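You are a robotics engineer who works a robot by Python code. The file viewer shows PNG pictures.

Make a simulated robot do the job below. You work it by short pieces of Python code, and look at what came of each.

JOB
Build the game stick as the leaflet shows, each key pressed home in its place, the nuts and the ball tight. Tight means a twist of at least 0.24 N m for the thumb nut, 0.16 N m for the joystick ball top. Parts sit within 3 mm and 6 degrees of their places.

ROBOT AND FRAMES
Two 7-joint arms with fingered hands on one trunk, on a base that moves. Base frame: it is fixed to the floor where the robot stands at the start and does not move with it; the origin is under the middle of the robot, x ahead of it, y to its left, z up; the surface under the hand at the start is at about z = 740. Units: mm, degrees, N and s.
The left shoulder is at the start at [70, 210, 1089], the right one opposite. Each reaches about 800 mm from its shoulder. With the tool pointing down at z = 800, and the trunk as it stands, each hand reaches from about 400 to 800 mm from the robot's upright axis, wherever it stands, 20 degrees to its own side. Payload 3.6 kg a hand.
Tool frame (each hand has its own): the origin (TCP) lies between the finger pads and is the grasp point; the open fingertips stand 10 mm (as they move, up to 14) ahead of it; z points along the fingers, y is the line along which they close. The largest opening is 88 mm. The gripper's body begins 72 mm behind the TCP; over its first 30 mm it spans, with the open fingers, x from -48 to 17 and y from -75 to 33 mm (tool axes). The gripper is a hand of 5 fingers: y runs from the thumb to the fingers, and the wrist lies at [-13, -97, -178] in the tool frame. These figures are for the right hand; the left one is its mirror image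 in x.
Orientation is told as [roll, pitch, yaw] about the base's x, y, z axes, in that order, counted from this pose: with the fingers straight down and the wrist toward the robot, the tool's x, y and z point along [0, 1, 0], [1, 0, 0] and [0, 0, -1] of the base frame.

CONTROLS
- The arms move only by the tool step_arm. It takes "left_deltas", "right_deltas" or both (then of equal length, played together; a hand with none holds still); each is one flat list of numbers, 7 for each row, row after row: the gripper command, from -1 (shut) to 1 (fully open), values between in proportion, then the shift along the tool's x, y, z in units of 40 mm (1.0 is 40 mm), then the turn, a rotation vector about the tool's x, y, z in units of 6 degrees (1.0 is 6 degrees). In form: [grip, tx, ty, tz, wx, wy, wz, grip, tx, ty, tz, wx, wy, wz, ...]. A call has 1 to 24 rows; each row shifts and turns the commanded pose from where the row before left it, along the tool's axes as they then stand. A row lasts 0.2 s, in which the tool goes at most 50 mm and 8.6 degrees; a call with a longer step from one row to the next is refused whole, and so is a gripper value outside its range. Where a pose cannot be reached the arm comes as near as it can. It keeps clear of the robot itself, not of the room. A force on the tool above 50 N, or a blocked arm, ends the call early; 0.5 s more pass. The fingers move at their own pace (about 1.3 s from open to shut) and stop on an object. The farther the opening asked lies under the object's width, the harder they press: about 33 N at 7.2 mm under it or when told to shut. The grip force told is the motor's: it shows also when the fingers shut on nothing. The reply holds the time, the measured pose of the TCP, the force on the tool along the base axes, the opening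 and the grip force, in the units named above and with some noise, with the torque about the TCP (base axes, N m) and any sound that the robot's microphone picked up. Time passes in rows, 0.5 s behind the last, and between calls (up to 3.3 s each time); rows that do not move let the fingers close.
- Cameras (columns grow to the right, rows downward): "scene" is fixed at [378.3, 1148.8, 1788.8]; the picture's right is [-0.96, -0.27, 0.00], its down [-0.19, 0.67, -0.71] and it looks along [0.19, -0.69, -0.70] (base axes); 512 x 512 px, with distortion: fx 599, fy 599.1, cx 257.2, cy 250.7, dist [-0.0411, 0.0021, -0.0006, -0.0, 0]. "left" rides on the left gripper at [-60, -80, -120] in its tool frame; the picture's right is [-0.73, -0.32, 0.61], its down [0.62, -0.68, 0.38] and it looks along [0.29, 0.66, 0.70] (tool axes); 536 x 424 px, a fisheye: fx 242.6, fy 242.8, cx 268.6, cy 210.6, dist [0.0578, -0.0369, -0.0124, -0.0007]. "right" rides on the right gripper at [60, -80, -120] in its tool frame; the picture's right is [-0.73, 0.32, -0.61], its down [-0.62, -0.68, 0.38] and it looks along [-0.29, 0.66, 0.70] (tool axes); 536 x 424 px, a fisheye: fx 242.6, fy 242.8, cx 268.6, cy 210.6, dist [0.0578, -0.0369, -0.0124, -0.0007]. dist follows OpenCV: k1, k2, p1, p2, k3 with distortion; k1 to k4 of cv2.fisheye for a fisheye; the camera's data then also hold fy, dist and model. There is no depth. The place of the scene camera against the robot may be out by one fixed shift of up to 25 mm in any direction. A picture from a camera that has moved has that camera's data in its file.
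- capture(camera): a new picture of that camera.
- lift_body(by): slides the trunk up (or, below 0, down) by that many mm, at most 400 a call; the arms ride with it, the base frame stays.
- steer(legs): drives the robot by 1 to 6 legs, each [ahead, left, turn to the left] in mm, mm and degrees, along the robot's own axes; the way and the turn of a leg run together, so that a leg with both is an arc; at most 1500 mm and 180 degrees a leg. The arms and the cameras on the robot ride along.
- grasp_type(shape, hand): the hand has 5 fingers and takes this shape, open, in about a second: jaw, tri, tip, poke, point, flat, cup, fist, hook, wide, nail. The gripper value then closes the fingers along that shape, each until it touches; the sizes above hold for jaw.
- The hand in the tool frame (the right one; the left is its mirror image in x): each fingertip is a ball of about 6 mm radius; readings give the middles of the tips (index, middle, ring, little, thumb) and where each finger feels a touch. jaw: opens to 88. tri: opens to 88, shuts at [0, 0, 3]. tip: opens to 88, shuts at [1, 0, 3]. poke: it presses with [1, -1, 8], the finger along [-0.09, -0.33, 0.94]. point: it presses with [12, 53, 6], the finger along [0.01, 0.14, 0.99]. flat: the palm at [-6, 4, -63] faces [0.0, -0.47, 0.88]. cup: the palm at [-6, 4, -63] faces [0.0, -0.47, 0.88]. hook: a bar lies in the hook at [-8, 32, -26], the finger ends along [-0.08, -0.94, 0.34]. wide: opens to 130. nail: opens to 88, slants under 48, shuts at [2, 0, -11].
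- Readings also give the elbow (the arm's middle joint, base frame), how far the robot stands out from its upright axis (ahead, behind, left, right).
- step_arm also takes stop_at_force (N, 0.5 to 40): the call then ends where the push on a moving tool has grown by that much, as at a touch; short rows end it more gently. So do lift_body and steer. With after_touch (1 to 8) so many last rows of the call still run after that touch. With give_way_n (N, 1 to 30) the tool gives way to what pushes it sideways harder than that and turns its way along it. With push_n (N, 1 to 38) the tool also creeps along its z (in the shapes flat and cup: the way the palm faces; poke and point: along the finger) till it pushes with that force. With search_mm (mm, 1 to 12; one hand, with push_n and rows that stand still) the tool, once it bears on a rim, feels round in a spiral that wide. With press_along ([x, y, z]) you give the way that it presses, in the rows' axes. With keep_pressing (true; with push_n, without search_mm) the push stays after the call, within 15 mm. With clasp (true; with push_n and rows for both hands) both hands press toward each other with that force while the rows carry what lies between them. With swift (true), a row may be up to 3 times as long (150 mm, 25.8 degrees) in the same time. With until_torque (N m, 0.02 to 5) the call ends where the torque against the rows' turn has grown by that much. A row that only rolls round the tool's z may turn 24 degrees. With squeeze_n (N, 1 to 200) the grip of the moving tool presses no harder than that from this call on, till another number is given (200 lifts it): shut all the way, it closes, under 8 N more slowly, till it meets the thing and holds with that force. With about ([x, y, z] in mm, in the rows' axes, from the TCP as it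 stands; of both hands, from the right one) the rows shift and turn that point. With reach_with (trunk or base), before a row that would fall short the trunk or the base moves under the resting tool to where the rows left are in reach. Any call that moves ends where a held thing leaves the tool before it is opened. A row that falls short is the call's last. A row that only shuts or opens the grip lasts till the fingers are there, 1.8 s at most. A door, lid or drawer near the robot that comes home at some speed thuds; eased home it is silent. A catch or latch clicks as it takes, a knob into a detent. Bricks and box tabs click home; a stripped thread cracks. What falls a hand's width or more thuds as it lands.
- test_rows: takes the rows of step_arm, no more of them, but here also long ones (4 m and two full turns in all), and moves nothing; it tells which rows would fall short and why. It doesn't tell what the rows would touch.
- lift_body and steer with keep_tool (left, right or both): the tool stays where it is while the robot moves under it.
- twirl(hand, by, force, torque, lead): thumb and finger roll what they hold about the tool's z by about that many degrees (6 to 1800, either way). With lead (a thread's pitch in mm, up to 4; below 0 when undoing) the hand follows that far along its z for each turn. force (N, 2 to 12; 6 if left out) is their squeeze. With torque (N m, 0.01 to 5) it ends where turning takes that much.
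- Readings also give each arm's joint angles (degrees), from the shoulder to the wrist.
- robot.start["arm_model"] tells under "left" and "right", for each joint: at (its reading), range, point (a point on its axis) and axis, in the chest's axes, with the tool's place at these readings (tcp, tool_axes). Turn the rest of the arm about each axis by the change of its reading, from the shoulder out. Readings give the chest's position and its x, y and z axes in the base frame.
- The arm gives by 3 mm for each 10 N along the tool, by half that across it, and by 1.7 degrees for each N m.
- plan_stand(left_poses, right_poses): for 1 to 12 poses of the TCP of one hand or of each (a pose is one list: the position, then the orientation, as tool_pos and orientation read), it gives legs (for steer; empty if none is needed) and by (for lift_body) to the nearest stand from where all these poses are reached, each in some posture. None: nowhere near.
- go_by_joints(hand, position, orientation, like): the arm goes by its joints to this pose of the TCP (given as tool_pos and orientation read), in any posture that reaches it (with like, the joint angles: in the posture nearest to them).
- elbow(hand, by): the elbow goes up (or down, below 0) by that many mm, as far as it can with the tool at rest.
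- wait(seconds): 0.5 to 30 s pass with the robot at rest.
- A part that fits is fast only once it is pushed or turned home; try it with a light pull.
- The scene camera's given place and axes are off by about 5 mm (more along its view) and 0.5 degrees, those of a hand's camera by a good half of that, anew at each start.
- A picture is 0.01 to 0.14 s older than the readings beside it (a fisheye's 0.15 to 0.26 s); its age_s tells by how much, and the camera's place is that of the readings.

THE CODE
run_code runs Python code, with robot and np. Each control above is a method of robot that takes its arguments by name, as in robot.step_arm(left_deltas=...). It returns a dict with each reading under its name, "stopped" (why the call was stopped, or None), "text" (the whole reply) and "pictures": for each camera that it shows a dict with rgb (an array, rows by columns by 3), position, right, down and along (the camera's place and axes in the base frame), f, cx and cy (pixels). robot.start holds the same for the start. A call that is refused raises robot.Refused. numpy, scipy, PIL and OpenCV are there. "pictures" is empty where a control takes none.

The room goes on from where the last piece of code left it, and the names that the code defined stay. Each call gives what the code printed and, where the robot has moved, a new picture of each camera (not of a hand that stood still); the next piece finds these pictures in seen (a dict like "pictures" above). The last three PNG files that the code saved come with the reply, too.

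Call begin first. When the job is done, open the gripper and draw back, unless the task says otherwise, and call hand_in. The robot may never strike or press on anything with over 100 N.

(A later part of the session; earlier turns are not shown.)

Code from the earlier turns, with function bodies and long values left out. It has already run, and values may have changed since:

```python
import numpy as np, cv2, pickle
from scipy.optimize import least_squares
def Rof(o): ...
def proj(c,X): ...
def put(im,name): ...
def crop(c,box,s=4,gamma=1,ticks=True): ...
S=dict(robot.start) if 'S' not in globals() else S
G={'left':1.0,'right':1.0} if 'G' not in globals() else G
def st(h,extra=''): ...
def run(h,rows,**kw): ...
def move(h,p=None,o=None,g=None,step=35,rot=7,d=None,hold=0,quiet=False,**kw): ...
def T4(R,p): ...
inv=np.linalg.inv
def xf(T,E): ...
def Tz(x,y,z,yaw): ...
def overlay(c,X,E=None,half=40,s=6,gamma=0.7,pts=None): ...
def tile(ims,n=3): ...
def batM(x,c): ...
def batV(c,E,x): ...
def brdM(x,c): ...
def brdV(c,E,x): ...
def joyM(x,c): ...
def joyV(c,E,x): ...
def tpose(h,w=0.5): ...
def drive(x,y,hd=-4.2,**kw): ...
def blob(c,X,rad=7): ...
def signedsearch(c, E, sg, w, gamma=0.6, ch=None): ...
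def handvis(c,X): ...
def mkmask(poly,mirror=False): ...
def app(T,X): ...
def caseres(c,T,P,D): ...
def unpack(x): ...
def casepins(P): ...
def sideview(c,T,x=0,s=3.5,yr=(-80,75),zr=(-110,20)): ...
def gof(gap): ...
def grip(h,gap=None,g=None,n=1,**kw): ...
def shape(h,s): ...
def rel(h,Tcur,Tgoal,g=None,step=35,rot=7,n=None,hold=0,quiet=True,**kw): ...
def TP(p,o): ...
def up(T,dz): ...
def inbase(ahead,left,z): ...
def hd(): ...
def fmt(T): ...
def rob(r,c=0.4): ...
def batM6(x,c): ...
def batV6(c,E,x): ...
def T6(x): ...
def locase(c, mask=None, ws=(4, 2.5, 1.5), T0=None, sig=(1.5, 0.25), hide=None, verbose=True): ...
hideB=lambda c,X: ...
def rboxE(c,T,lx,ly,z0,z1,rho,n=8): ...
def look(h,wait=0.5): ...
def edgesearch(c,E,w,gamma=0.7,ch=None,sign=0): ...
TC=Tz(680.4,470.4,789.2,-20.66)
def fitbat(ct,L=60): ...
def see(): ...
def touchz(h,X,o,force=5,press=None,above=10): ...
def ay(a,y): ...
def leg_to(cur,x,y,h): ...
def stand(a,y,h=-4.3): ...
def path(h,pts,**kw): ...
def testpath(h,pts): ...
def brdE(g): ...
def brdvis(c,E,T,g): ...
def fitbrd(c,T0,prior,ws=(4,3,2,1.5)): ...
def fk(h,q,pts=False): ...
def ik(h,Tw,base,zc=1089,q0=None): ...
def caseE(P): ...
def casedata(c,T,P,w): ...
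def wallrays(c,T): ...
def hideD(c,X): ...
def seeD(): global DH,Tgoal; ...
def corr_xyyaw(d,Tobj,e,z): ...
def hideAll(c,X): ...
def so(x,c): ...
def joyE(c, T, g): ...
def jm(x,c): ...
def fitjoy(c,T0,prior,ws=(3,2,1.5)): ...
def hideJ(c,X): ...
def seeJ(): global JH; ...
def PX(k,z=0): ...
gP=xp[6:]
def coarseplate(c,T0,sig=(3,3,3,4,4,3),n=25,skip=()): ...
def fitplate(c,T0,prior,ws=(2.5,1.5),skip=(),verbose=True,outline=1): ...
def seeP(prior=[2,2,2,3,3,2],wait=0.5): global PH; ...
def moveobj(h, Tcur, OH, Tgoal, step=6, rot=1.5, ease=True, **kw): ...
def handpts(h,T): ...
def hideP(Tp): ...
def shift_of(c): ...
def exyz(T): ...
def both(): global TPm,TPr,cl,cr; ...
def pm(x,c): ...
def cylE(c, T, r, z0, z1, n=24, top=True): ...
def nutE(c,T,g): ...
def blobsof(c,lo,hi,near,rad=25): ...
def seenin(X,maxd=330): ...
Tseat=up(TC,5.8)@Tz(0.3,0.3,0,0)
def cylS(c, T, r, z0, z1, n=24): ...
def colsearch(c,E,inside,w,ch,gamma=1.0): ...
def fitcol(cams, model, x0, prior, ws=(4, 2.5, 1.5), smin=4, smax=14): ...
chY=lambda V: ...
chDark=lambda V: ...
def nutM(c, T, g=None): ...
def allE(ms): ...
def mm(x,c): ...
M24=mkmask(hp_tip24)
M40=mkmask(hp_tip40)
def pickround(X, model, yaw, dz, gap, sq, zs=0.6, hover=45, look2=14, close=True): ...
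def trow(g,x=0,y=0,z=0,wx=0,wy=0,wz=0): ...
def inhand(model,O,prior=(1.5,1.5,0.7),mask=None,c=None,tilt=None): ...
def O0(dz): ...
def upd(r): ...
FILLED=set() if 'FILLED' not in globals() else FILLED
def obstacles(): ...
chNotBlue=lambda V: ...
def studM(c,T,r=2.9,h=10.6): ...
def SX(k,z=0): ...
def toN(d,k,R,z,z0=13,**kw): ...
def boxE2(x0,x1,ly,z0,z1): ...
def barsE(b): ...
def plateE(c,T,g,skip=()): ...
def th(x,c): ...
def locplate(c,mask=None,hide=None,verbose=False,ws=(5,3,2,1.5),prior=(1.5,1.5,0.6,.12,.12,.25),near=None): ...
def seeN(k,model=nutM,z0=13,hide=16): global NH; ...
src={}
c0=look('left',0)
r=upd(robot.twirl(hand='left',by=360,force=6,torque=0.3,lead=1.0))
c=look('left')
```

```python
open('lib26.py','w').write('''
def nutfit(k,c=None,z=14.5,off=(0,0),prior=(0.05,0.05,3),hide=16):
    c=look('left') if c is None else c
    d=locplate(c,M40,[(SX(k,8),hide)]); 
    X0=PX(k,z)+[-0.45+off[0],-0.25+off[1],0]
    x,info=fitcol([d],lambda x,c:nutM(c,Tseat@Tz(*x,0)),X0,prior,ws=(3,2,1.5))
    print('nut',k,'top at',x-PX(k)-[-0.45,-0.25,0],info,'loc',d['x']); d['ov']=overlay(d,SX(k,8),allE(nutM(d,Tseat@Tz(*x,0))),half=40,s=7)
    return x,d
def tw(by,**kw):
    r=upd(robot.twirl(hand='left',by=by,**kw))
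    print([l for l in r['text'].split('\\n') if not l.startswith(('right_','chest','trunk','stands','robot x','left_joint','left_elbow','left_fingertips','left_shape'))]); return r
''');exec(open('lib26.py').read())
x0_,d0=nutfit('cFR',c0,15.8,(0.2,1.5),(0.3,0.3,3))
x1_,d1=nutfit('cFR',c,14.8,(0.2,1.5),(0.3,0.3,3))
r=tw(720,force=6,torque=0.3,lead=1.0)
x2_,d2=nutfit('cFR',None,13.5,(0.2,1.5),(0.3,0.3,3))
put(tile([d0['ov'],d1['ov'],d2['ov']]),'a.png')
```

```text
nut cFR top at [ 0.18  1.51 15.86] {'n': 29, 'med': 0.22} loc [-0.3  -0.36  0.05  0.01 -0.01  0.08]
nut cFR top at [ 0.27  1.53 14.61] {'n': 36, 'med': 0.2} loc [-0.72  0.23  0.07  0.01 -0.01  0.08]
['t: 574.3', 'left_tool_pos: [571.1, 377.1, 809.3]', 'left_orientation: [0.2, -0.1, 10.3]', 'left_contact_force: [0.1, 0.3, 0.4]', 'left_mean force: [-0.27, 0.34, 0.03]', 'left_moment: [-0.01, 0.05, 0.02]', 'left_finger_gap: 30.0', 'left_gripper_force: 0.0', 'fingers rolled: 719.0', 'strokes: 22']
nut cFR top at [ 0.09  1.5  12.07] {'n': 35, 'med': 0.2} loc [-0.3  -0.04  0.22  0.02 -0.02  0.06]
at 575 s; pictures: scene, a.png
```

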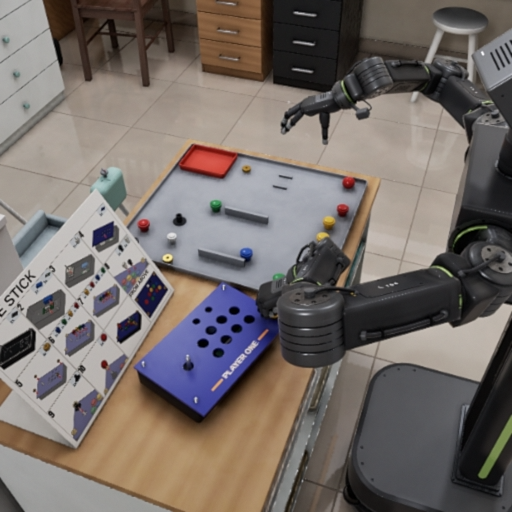

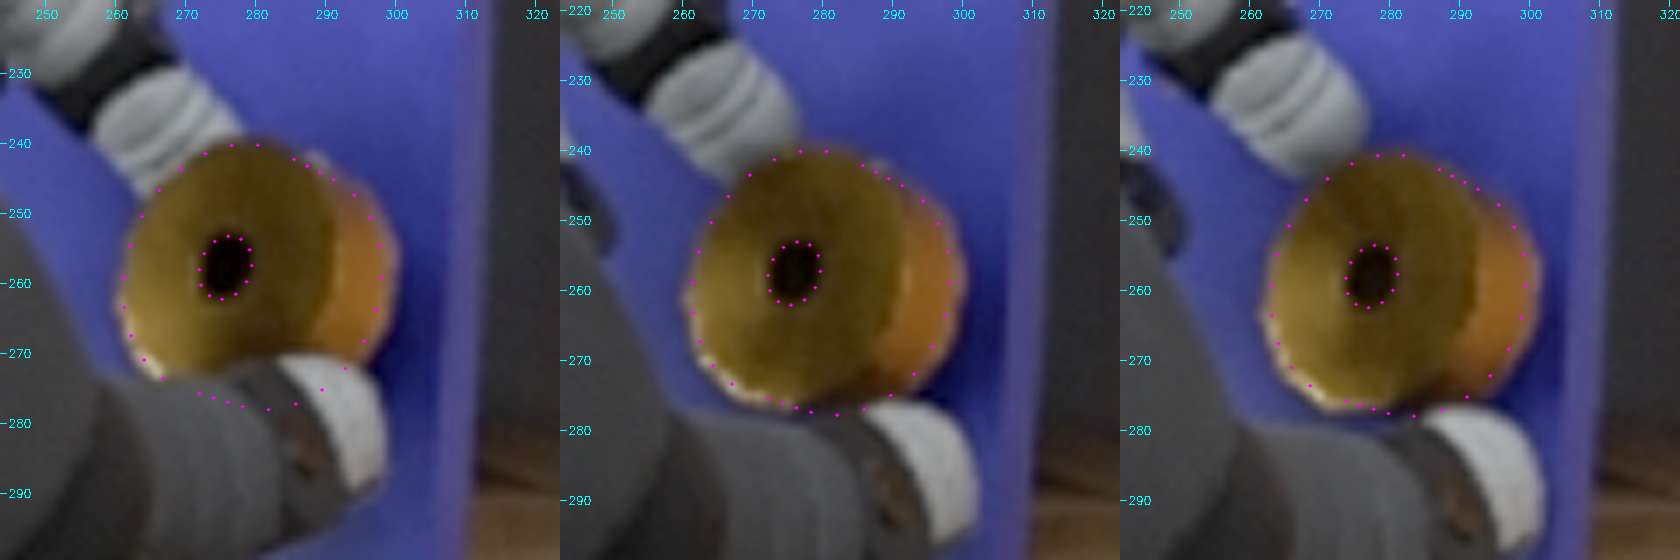

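```python
r=tw(720,force=8,torque=0.3,lead=1.25)
x3_,d3=nutfit('cFR',None,12,(0.2,1.5),(0.3,0.3,3))
put(tile([d2['ov'],d3['ov']]),'a.png')
```

```text
['t: 646.4', 'left_tool_pos: [572.1, 373.1, 804.8]', 'left_orientation: [-0.1, 0.0, -28.4]', 'left_contact_force: [-1.1, 0.0, 3.3]', 'left_mean force: [-1.1, -1.69, 3.34]', 'left_moment: [-0.03, -0.06, -0.01]', 'left_finger_gap: 50.1', 'left_gripper_force: 0.1', 'left_touch: [[-1.6, 35.6, 8.6], -, -, -, -]', 'fingers rolled: 440.0', 'strokes: 11']
nut cFR top at [ 0.13  1.6  10.67] {'n': 21, 'med': 0.09} loc [-1.06  1.6   0.07  0.    0.   -0.03]
at 647 s; pictures: scene, left, a.png
```

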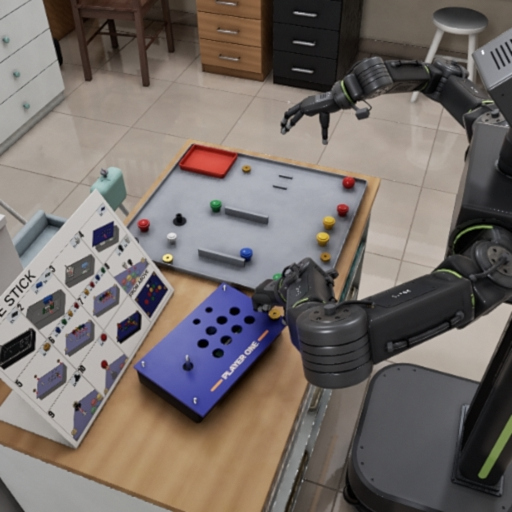

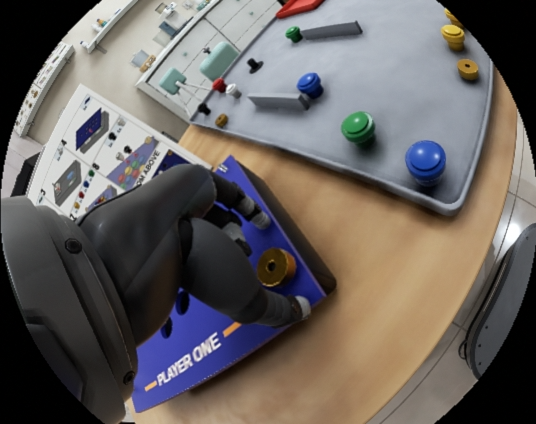

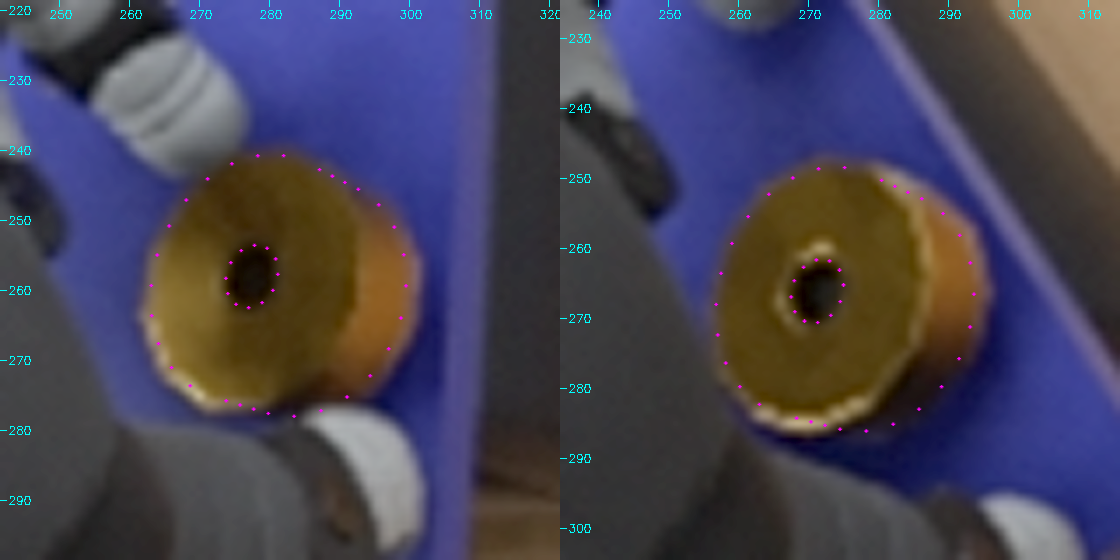

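```python
print(r['text']); print({k:v for k,v in r.items() if k not in ('text','pictures') and not k.startswith('right')})
```

```text
t: 646.4
left_tool_pos: [572.1, 373.1, 804.8]
left_orientation: [-0.1, 0.0, -28.4]
left_contact_force: [-1.1, 0.0, 3.3]
left_mean force: [-1.1, -1.69, 3.34]
left_moment: [-0.03, -0.06, -0.01]
left_finger_gap: 50.1
left_gripper_force: 0.1
left_shape: tip
left_fingertips: [[0.0, 32.3, 3.2], [6.7, -3.1, -40.3], [21.7, -5.2, -46.6], [29.6, -6.3, -53.6], [0.2, -34.0, 2.7]]
left_touch: [[-1.6, 35.6, 8.6], -, -, -, -]
left_joint angles: [112.8, 55.8, -138.4, 132.2, 36.6, -42.5, 77.6]
left_elbow: [414.2, 670.7, 1134.1]
right_tool_pos: [598.9, -0.6, 997.9]
right_orientation: [0.0, -15.1, 10.1]
right_contact_force: [-0.8, -0.3, -1.2]
right_mean force: [0.11, -0.02, -0.08]
right_moment: [-0.07, 0.01, 0.02]
right_finger_gap: 87.6
right_gripper_force: 0.1
right_shape: jaw
right_fingertips: [[5.6, 48.8, 2.2], [-8.8, 50.0, 3.2], [-22.4, 50.1, 0.2], [-36.2, 48.4, -16.3], [0.3, -49.8, 1.3]]
right_joint angles: [67.2, 66.4, -49.7, 133.0, 57.4, -74.6, 48.5]
right_elbow: [301.6, -260.2, 1044.9]
trunk travel left (down, up): [-617.0, 323.0]
robot x, y, heading: [124.7, 235.7, -4.1]
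stands out: [548.0, 267.0, 527.0, 555.0]
chest position: [129.0, 236.9, 1080.8]
chest axes: [[0.9973, -0.0736, -0.0019], [0.0736, 0.9973, 0.0002], [0.0019, -0.0004, 1.0]]
fingers rolled: 440.0
strokes: 11
{'stopped': None, 't': 646.4, 'left_tool_pos': [572.1, 373.1, 804.8], 'left_orientation': [-0.1, 0.0, -28.4], 'left_contact_force': [-1.1, 0.0, 3.3], 'left_mean force': [-1.1, -1.69, 3.34], 'left_moment': [-0.03, -0.06, -0.01], 'left_finger_gap': 50.1, 'left_gripper_force': 0.1, 'left_shape': 'tip', 'left_fingertips': [[0.0, 32.3, 3.2], [6.7, -3.1, -40.3], [21.7, -5.2, -46.6], [29.6, -6.3, -53.6], [0.2, -34.0, 2.7]], 'left_touch': [[-1.6, 35.6, 8.6], None, None, None, None], 'left_joint angles': [112.8, 55.8, -138.4, 132.2, 36.6, -42.5, 77.6], 'left_elbow': [414.2, 670.7, 1134.1], 'trunk travel left (down, up)': [-617.0, 323.0], 'robot x, y, heading': [124.7, 235.7, -4.1], 'stands out': [548.0, 267.0, 527.0, 555.0], 'chest position': [129.0, 236.9, 1080.8], 'chest axes': [[0.9973, -0.0736, -0.0019], [0.0736, 0.9973, 0.0002], [0.0019, -0.0004, 1.0]], 'fingers rolled': 440.0, 'strokes': 11}
at 647 s; pictures: none, as the robot has not moved
```

```python
G['left']=gof(50)
move('left',d=[0,0,20],step=5,quiet=True)
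cs=[]
for yaw in (-28,5,35):
    move('left',SX('cFR',33),[0,0,yaw],quiet=True); c=look('left'); d=locplate(c,M40,[(SX('cFR',8),16)]); print(yaw,d['x']); cs.append(d)
x,info=fitcol(cs,lambda x,c:nutM(c,Tseat@Tz(*x,0)),PX('cFR',12)+[-0.45,0.5,0],(3,3,3),ws=(4,3,2,1.5)); print(x-PX('cFR'),info)
put(tile([overlay(d,SX('cFR',8),allE(nutM(d,Tseat@Tz(*x,0))),half=40,s=7) for d in cs]),'a.png')
```

```text
-28 [-0.89  1.91  0.07  0.01  0.01 -0.06]
5 [-1.54  1.35  0.1   0.    0.01 -0.03]
35 [-1.88  0.82  0.25  0.01  0.01 -0.06]
[-1.59  0.24 13.1 ] {'n': 96, 'med': 0.35}
at 654 s; pictures: scene, left, a.png
```

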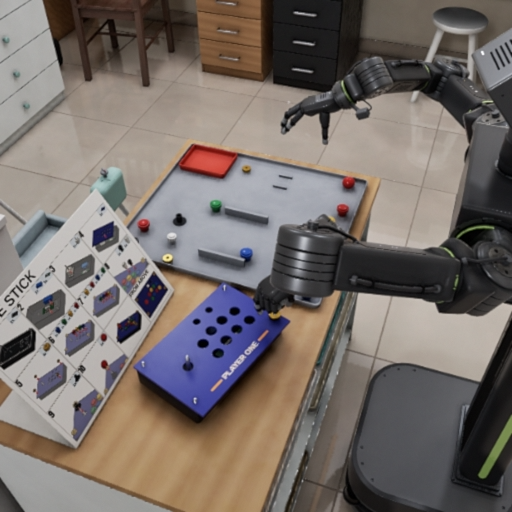

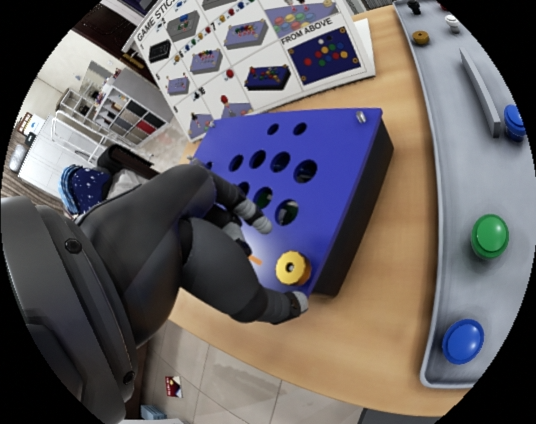

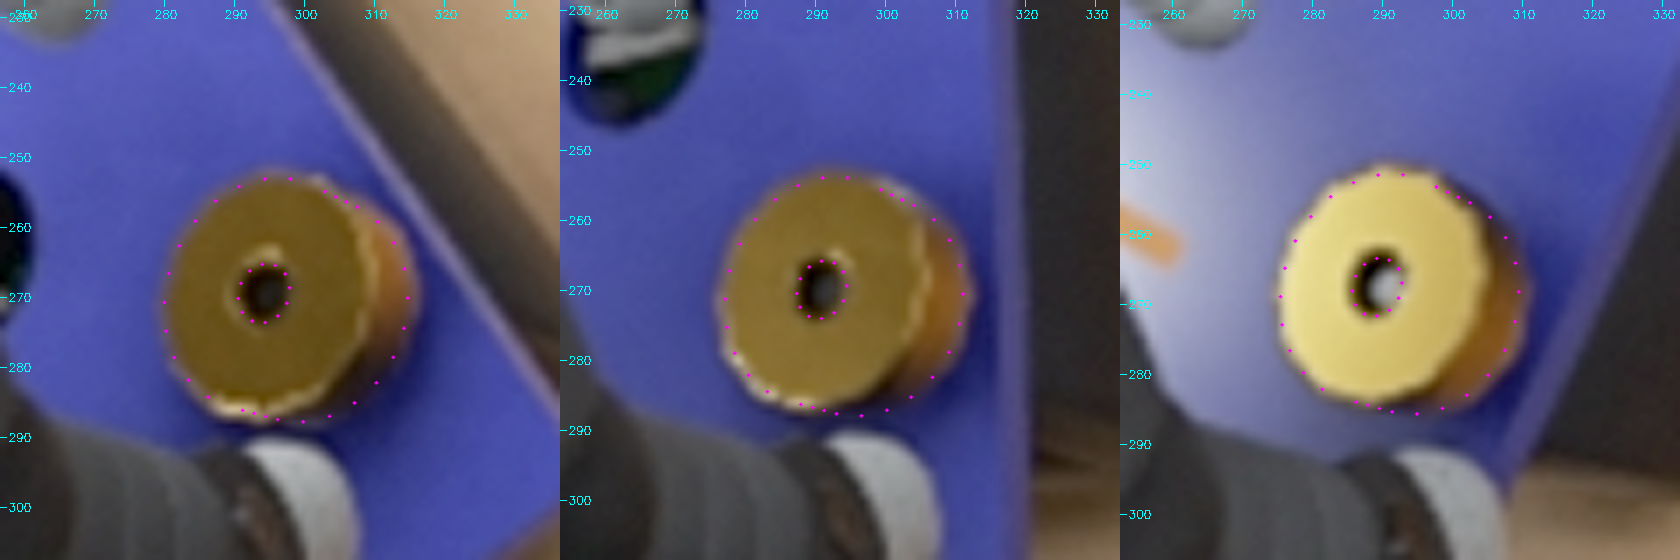

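```python
open('lib26.py','a').write('''
def ontonut(k,yaw,ztop=13.0,ztcp=12.6,gap=36,hover=30):
    R=Rof([0,0,yaw]); X=SX(k,ztop)
    move('left',SX(k,hover),R,g=gof(gap),quiet=True)
    for h in (ztcp+5,ztcp):
        c=look('left'); d=locplate(c,M40,[(X,16)])
        X,info=fitcol([d],lambda x,c:nutM(c,Tz(*x,0)),X,[3,3,0.02],ws=(4,3,2,1.5))
        rel('left',d['T'],T4(R,[X[0],X[1],SX(k,h)[2]]),step=5,stop_at_force=3)
    c=look('left'); d=locplate(c,M40,[(X,16)])
    X,info=fitcol([d],lambda x,c:nutM(c,Tz(*x,0)),X,[3,3,0.02],ws=(3,2,1.5)); o=app(inv(d['T']),X)
    print('nut in tool',o,info,'on plate',app(inv(Tseat),X)-PX(k),'loc',d['x'],S.get('left_touch'))
    if 0.4<np.hypot(o[0],o[1])<4: run('left',[trow(G['left'],o[0],o[1],0)])
    return d
def mom(n=6):
    M=[];F=[]
    for i in range(n):
        r=upd(robot.wait(seconds=0.5)); M.append(r['left_moment']);F.append(r['left_mean force'])
    return np.mean(M,0),np.mean(F,0),np.std(np.array(M)[:,2])
''');exec(open('lib26.py').read())
d=ontonut('cFR',20)
print(mom())
grip('left',g=-1,squeeze_n=200); st('left'); print(mom())
c0=look('left',0); put(crop(c0,(220,200,340,320),6,0.7),'a.png')
```

```text
nut in tool [-0.45  0.36  0.51] {'n': 35, 'med': 0.22} on plate [-1.25  0.8  13.  ] loc [-2.06  1.48  0.11  0.01  0.    0.03] None
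(array([ 0.01, -0.  ,  0.  ]), array([0.14, 0.05, 0.04]), np.float64(0.023570226039551584))
 left t 664.1 p [570.3, 378.3, 808.1] o [0.2, 0.0, 19.8] F [-3.0, -0.4, 0.6] M [0.05, 0.01, 0.01] gap 18.0 gf 32.7 stop: None
    | left_mean force: [-0.74, 0.03, 0.11]
    | left_touch: [[0.2, 11.8, 2.8], -, -, -, [0.2, -12.1, 1.6]]
    | right_mean force: [-0.06, -0.14, -0.15]
    | left joints allow a turn about the tool's z of: [70.0, -70.0]
(array([0.01, 0.01, 0.01]), array([-2.75, -0.34,  0.05]), np.float64(0.018633899812498248))
at 667 s; pictures: scene, left, a.png
```

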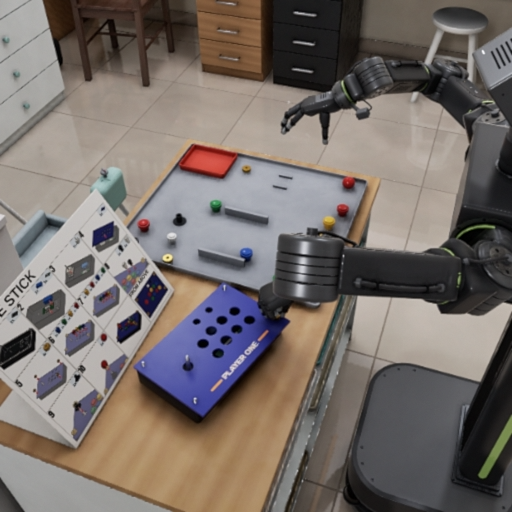

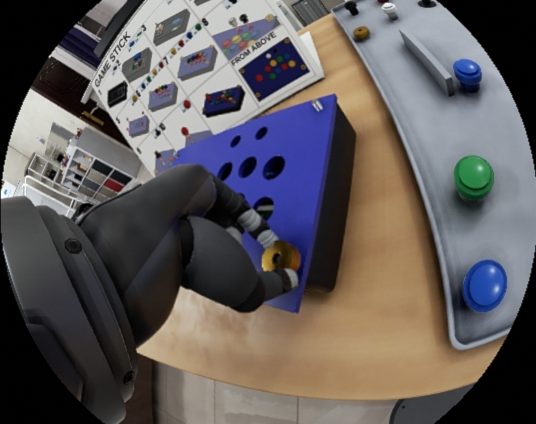

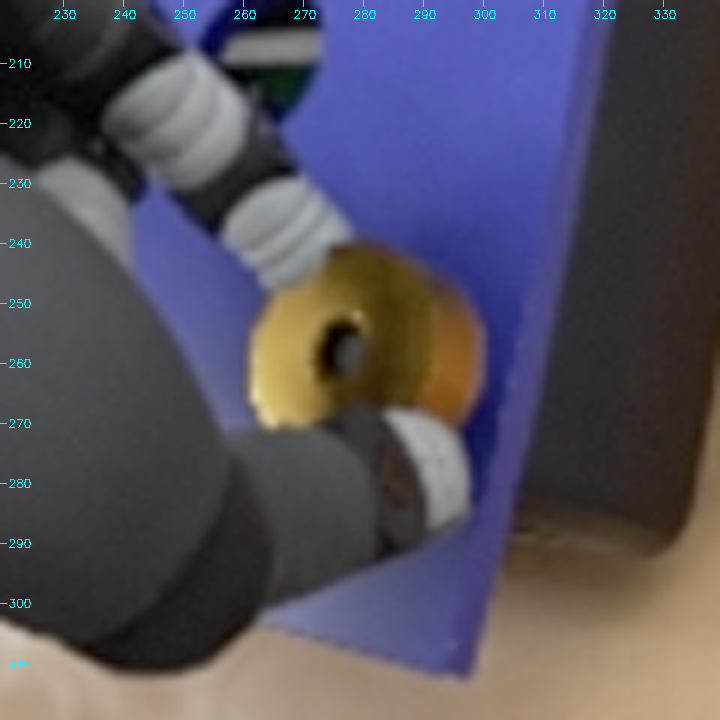

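```python
ims=[]
for i in range(10):
    r=run('left',[trow(-1,wz=1.5)]*2,until_torque=0.33)
    M,F,s=mom(3); c=look('left',0); d=locplate(c,M24,[(SX('cFR',8),16)])
    print(i,S['left_orientation'][2],M,F,S['left_finger_gap'],S['left_gripper_force'],'loc',d['x'][[0,1,5]],r['stopped'],S.get('left_touch'))
    ims.append(crop(c,(240,220,320,300),4,0.7))
    if r['stopped'] or abs(M[2])>0.29: break
put(tile(ims,5),'a.png')
```

```text
0 16.7 [0.01 0.   0.03] [-2.64 -0.58  0.04] 18.0 33.1 loc [-1.21  0.67 -0.07] None [[-0.2, 12.3, 2.9], None, None, None, [-1.1, -11.8, 1.8]]
1 13.9 [ 0.01 -0.02  0.11] [-2.86 -0.56  0.04] 18.0 33.2 loc [-1.28  0.17 -0.06] None [[0.3, 14.0, 2.1], None, None, None, [-0.8, -10.0, 2.2]]
2 11.2 [ 0.03 -0.01  0.21] [-2.94 -1.47  0.07] 18.5 32.9 loc [-2.5   0.55 -0.01] None [[-0.9, 13.0, 3.5], None, None, None, [0.3, -10.9, 2.3]]
3 7.7 [ 0.01 -0.02  0.14] [-3.38 -1.53 -0.03] 18.7 33.4 loc [-1.7   1.1  -0.02] None [[0.7, 12.9, 1.6], None, None, None, [1.0, -10.9, 2.2]]
4 5.2 [ 0.02 -0.01  0.18] [-3.63 -1.51 -0.13] 18.4 32.9 loc [-1.44  1.45 -0.02] None [[-0.9, 12.5, 2.3], None, None, None, [-0.4, -11.3, 2.3]]
5 2.1 [ 0.01 -0.01  0.2 ] [-4.05 -0.3  -0.04] 18.8 33.0 loc [-1.79  1.23 -0.04] None [[0.4, 13.9, 2.2], None, None, None, [-0.3, -10.7, 1.2]]
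6 -1.1 [ 0.   -0.02  0.18] [-6.33 -0.25  0.1 ] 18.7 33.4 loc [-1.36  1.15 -0.04] None [[-0.8, 12.7, 3.6], None, None, None, [1.0, -11.4, 2.6]]
7 -3.9 [-0.01 -0.02  0.19] [-5.72 -0.06  0.12] 18.7 33.4 loc [-1.5   1.59 -0.05] None [[-0.7, 13.1, 3.6], None, None, None, [-0.4, -10.8, 2.7]]
8 -6.9 [ 0.01 -0.02  0.23] [-6.14  0.1  -0.12] 18.7 33.4 loc [-1.23  1.46 -0.04] None [[-0.6, 12.7, 3.4], None, None, None, [0.2, -11.3, 1.8]]
9 -9.8 [ 0.02 -0.02  0.23] [-4.25 -0.02  0.18] 18.7 33.2 loc [-1.3   1.84 -0.04] None [[-0.5, 13.8, 3.2], None, None, None, [0.2, -11.3, 2.1]]
at 691 s; pictures: scene, left, a.png
```

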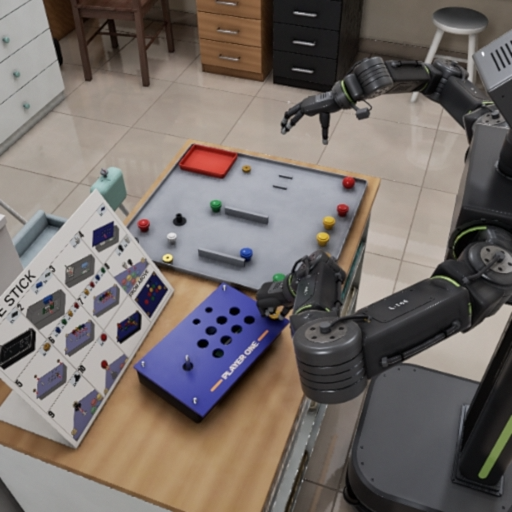

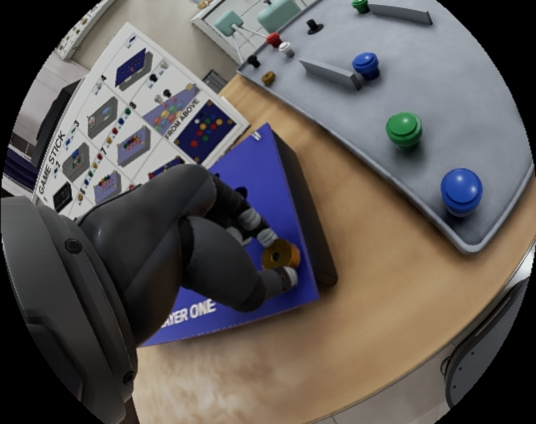

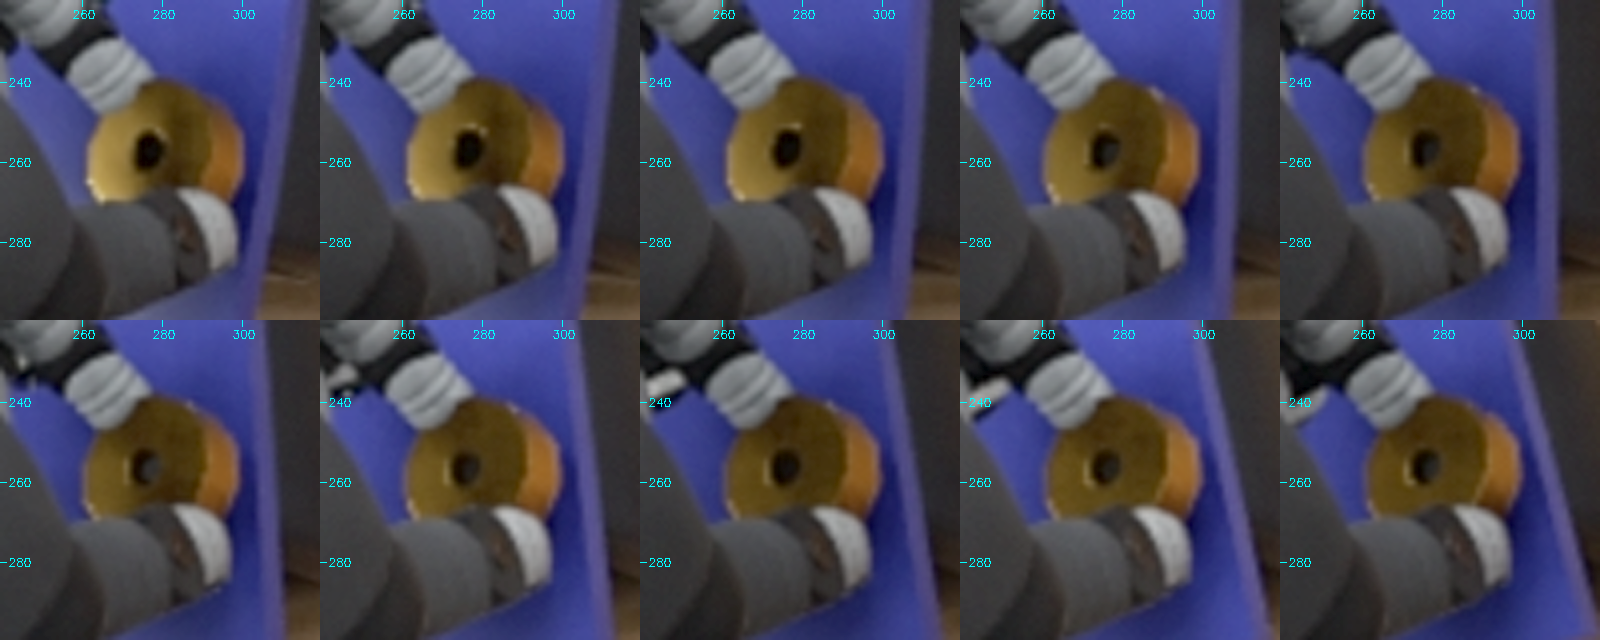

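```python
ims=[]
for i in range(10):
    r=run('left',[trow(-1,wz=1.5)]*2,until_torque=0.3)
    M,F,s=mom(4); c=look('left',0); d=locplate(c,M24,[(SX('cFR',8),16)])
    print(i,S['left_orientation'][2],M,F,S['left_finger_gap'],S['left_gripper_force'],'loc',d['x'][[0,1,5]],r['stopped'],S.get('left_touch'))
    ims.append(crop(c,(240,220,320,300),4,0.7))
    if r['stopped'] or abs(M[2])>0.315: break
put(tile(ims,5),'a.png')
```

```text
0 -12.8 [ 0.01 -0.03  0.21] [-4.28 -0.54  0.03] 18.7 32.9 loc [-1.    1.48 -0.05] None [[-0.9, 13.8, 3.3], None, None, None, [0.6, -11.0, 1.1]]
1 -15.9 [-0.01 -0.03  0.22] [-4.15  0.68  0.15] 18.7 32.6 loc [-1.25  1.42 -0.05] None [[-2.5, 14.1, 2.7], None, None, None, [1.2, -10.9, 2.3]]
2 -18.6 [-0.01 -0.03  0.23] [-3.26  0.93  0.03] 18.7 32.9 loc [-1.82  1.81 -0.03] None [[0.0, 13.4, 2.0], None, None, None, [0.5, -11.6, 2.5]]
3 -21.7 [-0.01 -0.01  0.27] [-3.71  0.65  0.08] 18.8 32.3 loc [-1.93  1.26 -0.05] None [[0.4, 13.9, 2.0], None, None, None, [-0.1, -11.3, 1.7]]
4 -25.0 [0.   0.01 0.2 ] [-2.98  0.11 -0.14] 13.7 32.8 loc [ 0.33  0.69 -0.  ] None None
5 -28.1 [-0.   -0.01 -0.  ] [-0.    0.07  0.12] 2.2 32.5 loc [ 0.2  -0.31 -0.01] stopped in row 2 (left hand): the held thing left the tool; the commanded pose is now the measured one None
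at 710 s; pictures: scene, left, a.png
```

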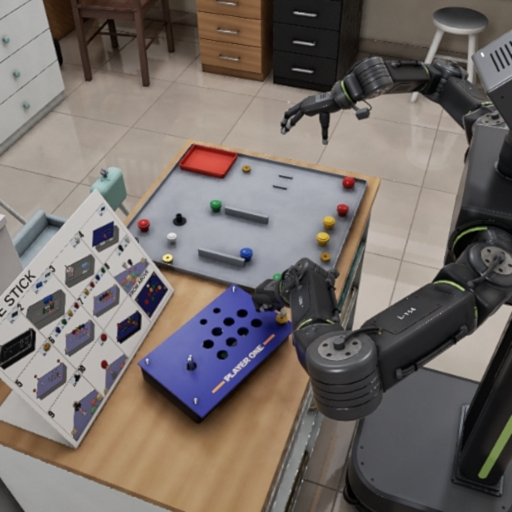

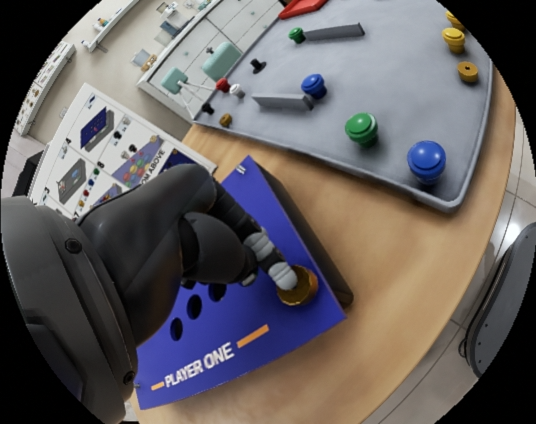

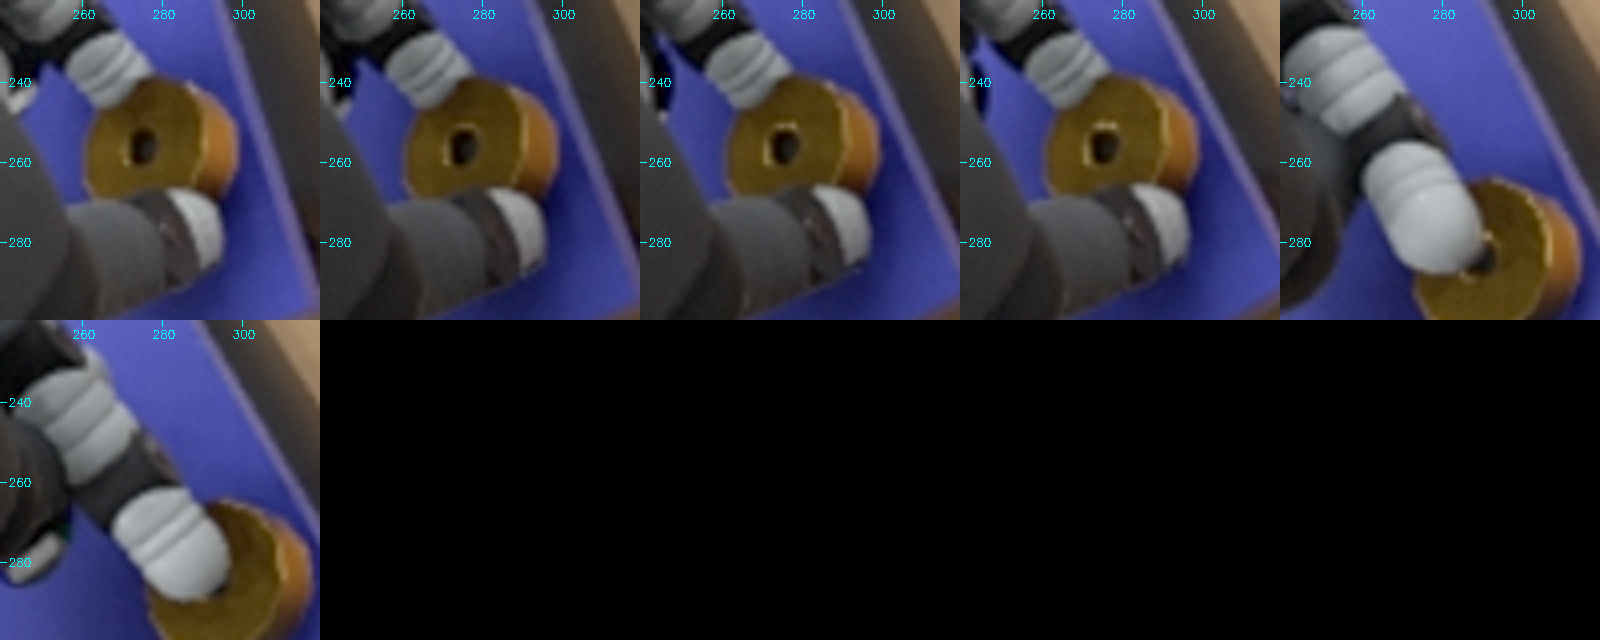

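```python
move('left',d=[0,0,30],step=6,stop_at_force=5)
grip('left',50)
c=look('left')
E0,v=plateE(c,Tseat,gP,('cBL','cBR','cFL','cFR','J'))
put(overlay(c,SX('b3'),E0[v>0],half=130,s=4),'a.png')
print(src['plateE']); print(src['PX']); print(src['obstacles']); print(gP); print(fmt(Tseat))
```

```text
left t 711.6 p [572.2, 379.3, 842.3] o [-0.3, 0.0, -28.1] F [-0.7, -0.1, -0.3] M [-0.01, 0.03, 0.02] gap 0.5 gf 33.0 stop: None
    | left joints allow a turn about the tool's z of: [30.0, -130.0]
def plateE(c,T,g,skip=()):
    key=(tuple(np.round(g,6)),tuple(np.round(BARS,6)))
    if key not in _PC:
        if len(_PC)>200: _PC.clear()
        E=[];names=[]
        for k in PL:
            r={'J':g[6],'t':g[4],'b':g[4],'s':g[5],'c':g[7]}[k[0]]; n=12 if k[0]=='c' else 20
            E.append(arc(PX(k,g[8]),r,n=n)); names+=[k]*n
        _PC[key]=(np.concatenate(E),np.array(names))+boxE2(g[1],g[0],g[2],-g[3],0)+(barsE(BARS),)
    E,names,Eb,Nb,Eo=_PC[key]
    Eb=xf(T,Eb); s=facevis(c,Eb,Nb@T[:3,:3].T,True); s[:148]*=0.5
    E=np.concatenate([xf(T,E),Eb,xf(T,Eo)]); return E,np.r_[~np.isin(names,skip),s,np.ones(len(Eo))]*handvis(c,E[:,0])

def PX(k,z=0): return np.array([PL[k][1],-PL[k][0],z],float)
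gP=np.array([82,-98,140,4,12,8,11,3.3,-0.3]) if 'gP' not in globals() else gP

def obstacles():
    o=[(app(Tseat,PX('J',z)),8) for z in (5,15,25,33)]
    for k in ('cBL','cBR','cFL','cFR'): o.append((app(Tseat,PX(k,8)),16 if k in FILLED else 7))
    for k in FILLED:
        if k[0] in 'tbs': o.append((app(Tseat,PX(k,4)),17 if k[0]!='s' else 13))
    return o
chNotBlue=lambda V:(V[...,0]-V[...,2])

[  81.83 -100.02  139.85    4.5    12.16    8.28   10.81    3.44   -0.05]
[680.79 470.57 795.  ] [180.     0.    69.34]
at 713 s; pictures: scene, left, a.png
```

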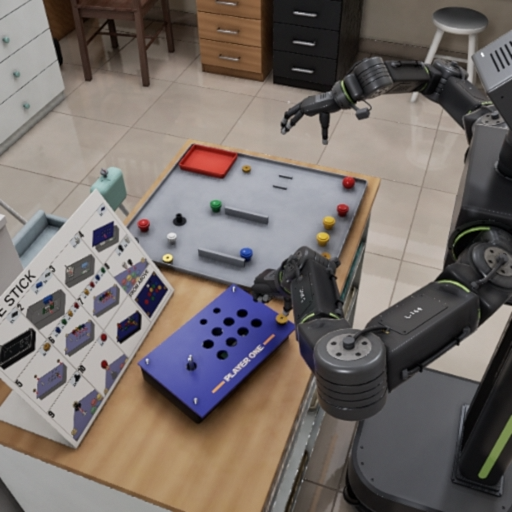

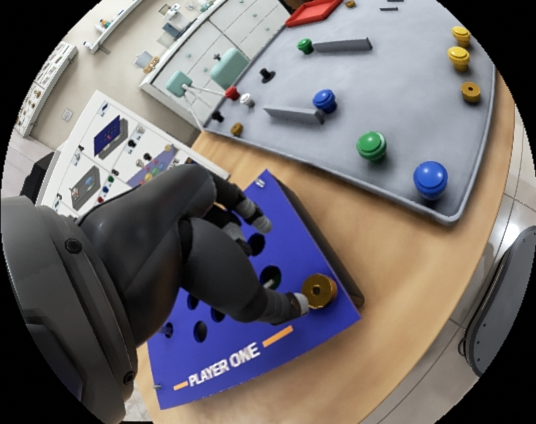

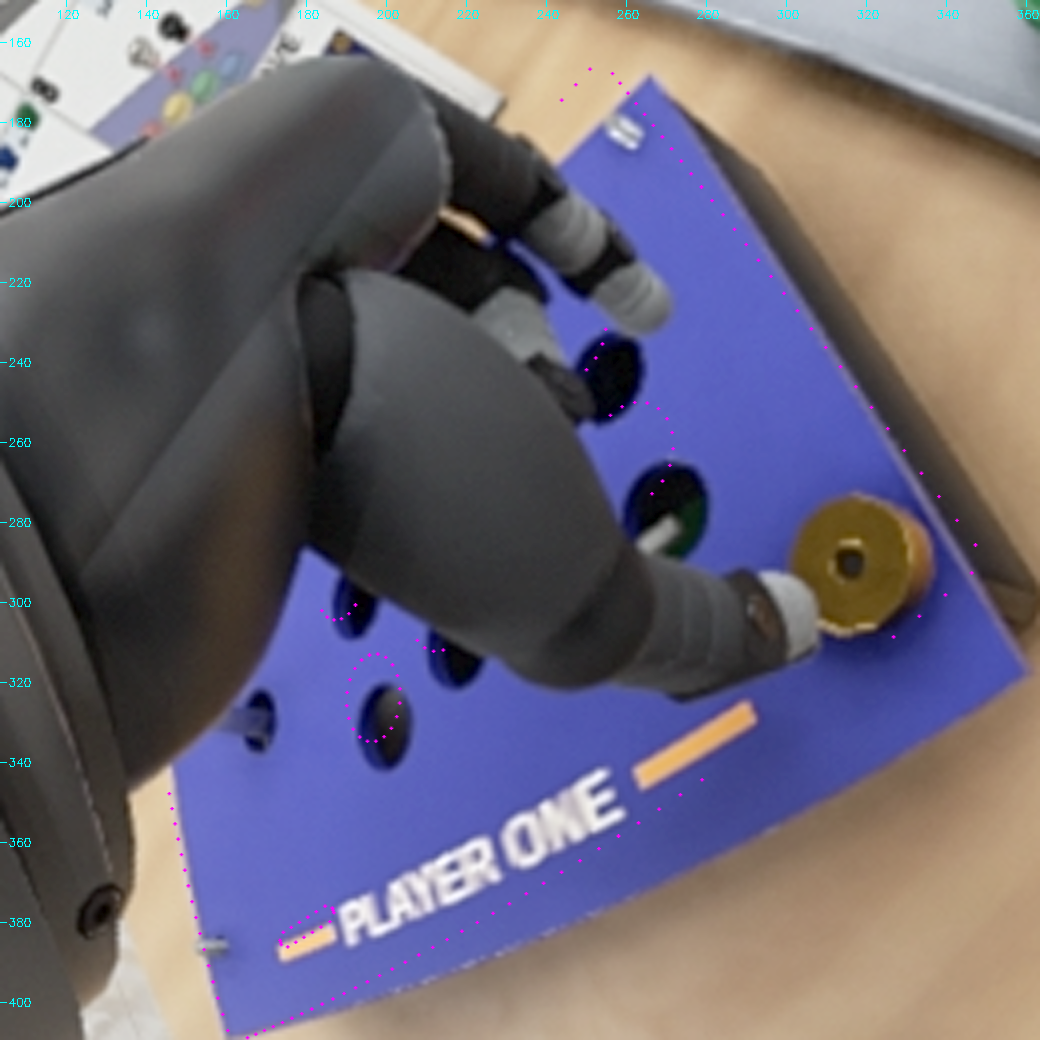

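```python
Tseat_old=Tseat.copy(); TC_old=TC.copy()
pts=np.array([PX('b4'),PX('t4'),PX('b1'),[81.83,-139.85,0],[-100.02,-139.85,0],[-100.02,139.85,0]]); uv=np.array([[270,277],[255,243.5],[200,331],[266,168],[361,317],[160,409]])
s=least_squares(lambda y:(proj(c,app(Tseat_old@Tz(y[0],y[1],0,y[2]),pts))-uv).ravel(),[0,0,0.]); print(s.x,s.fun)
Tseat=Tseat_old@Tz(s.x[0],s.x[1],0,s.x[2])
FILLED.add('cFR')
move('left',SX('b2',90),[0,0,-20],quiet=True)
for i in range(2):
    c=look('left'); d=locplate(c,M40,near=SX('b2'),verbose=True,prior=(4,4,0.3,.05,.05,1.5))
    Tq=d['TP']; yaw=np.degrees(np.arctan2(Tq[1,0],Tq[0,0])); Tseat=Tz(Tq[0,3],Tq[1,3],795,yaw); print(Tseat[:3,3],yaw)
TC=Tseat@inv(Tseat_old)@TC_old
d=locplate(c,M40,near=SX('b2'),verbose=True)
put(overlay(d,SX('b2'),d['E'],half=130,s=4),'a.png')
```

```text
[-11.07  -3.79  -4.54] [-0.01  0.13  0.19 -0.35 -0.55  0.04  0.16 -0.75 -0.25  0.16 -0.09  0.72]
locplate [-0.14  0.6  -0.04 -0.   -0.   -0.2 ] 332 0.11
[669.26 471.43 795.  ] -25.40317365832158
locplate [-0.02  0.04 -0.04 -0.   -0.   -0.  ] 331 0.1
[669.26 471.47 795.  ] -25.403486143442162
locplate [ 0.01  0.01 -0.08 -0.01 -0.01 -0.  ] 331 0.1
at 716 s; pictures: scene, left, a.png
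```

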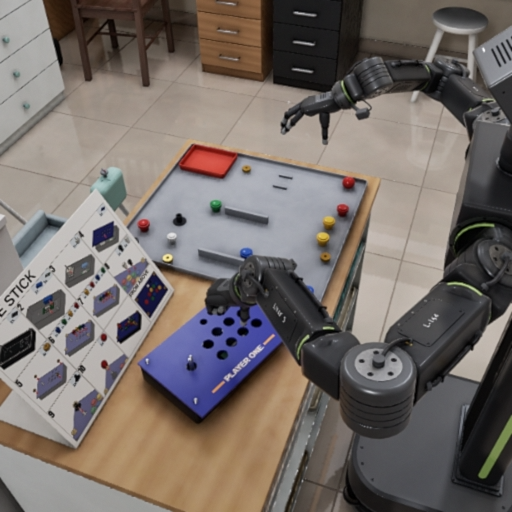

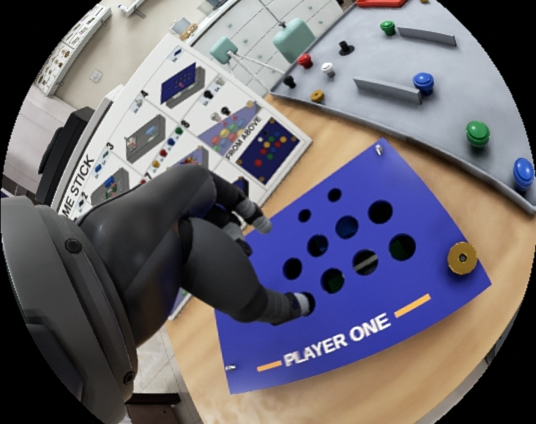

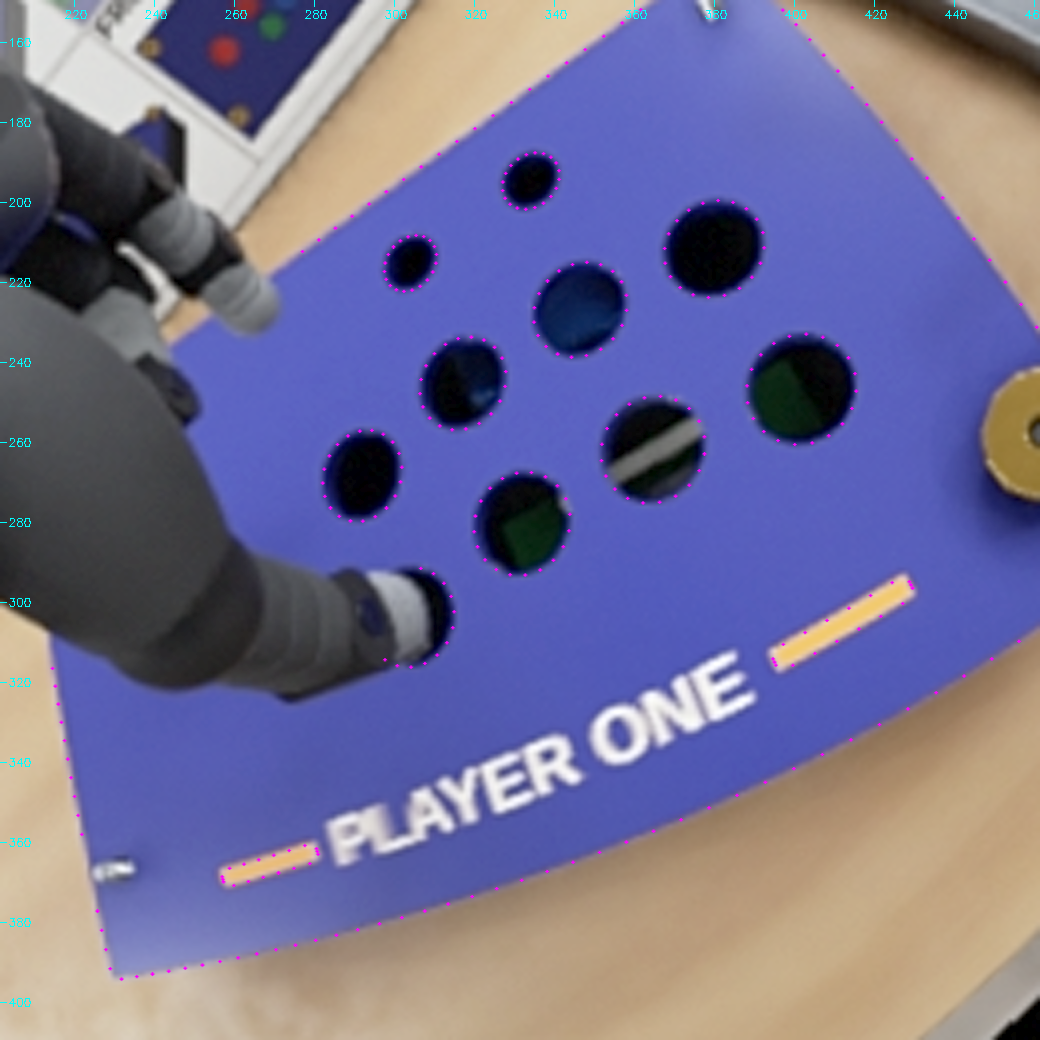

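```python
move('left',SX('cFR',80),[0,0,20],quiet=True)
ims=[]
for s_ in ('tri','jaw'):
    shape('left',s_)
    for gap in (40,24,16):
        grip('left',gap); print(s_,gap,S['left_finger_gap'],S['left_fingertips'])
        if gap!=16: ims.append(crop(look('left'),(130,140,370,380),2,0.7))
put(tile(ims,2),'a.png')
```

```text
tri 40 39.1 [[-6.1, 24.9, 3.6], [8.1, 25.8, 2.2], [21.6, -5.9, -46.9], [31.6, -7.2, -52.4], [0.0, -26.9, 2.0]]
tri 24 24.8 [[-7.3, 18.3, 3.4], [8.8, 18.1, 3.5], [20.2, -6.2, -46.2], [29.2, -7.2, -52.1], [0.4, -19.2, 2.9]]
tri 16 14.0 [[-7.0, 12.1, 2.8], [6.6, 11.0, 3.1], [21.2, -6.2, -47.1], [29.2, -7.2, -52.1], [0.1, -10.4, 1.7]]
jaw 40 38.2 [[-4.7, 26.7, 4.1], [9.2, 26.0, 3.8], [23.7, 27.3, -0.1], [36.4, 28.4, -9.6], [0.1, -26.4, 3.9]]
jaw 24 24.0 [[-5.4, 18.7, 3.9], [8.6, 17.3, 3.0], [23.4, 18.9, -0.3], [36.5, 20.0, -10.7], [-0.1, -18.2, 1.7]]
jaw 16 15.0 [[-5.5, 13.6, 4.3], [9.1, 14.8, 3.3], [22.8, 14.0, -0.1], [35.3, 15.8, -9.9], [0.2, -14.8, 3.0]]
at 731 s; pictures: scene, left, a.png
```

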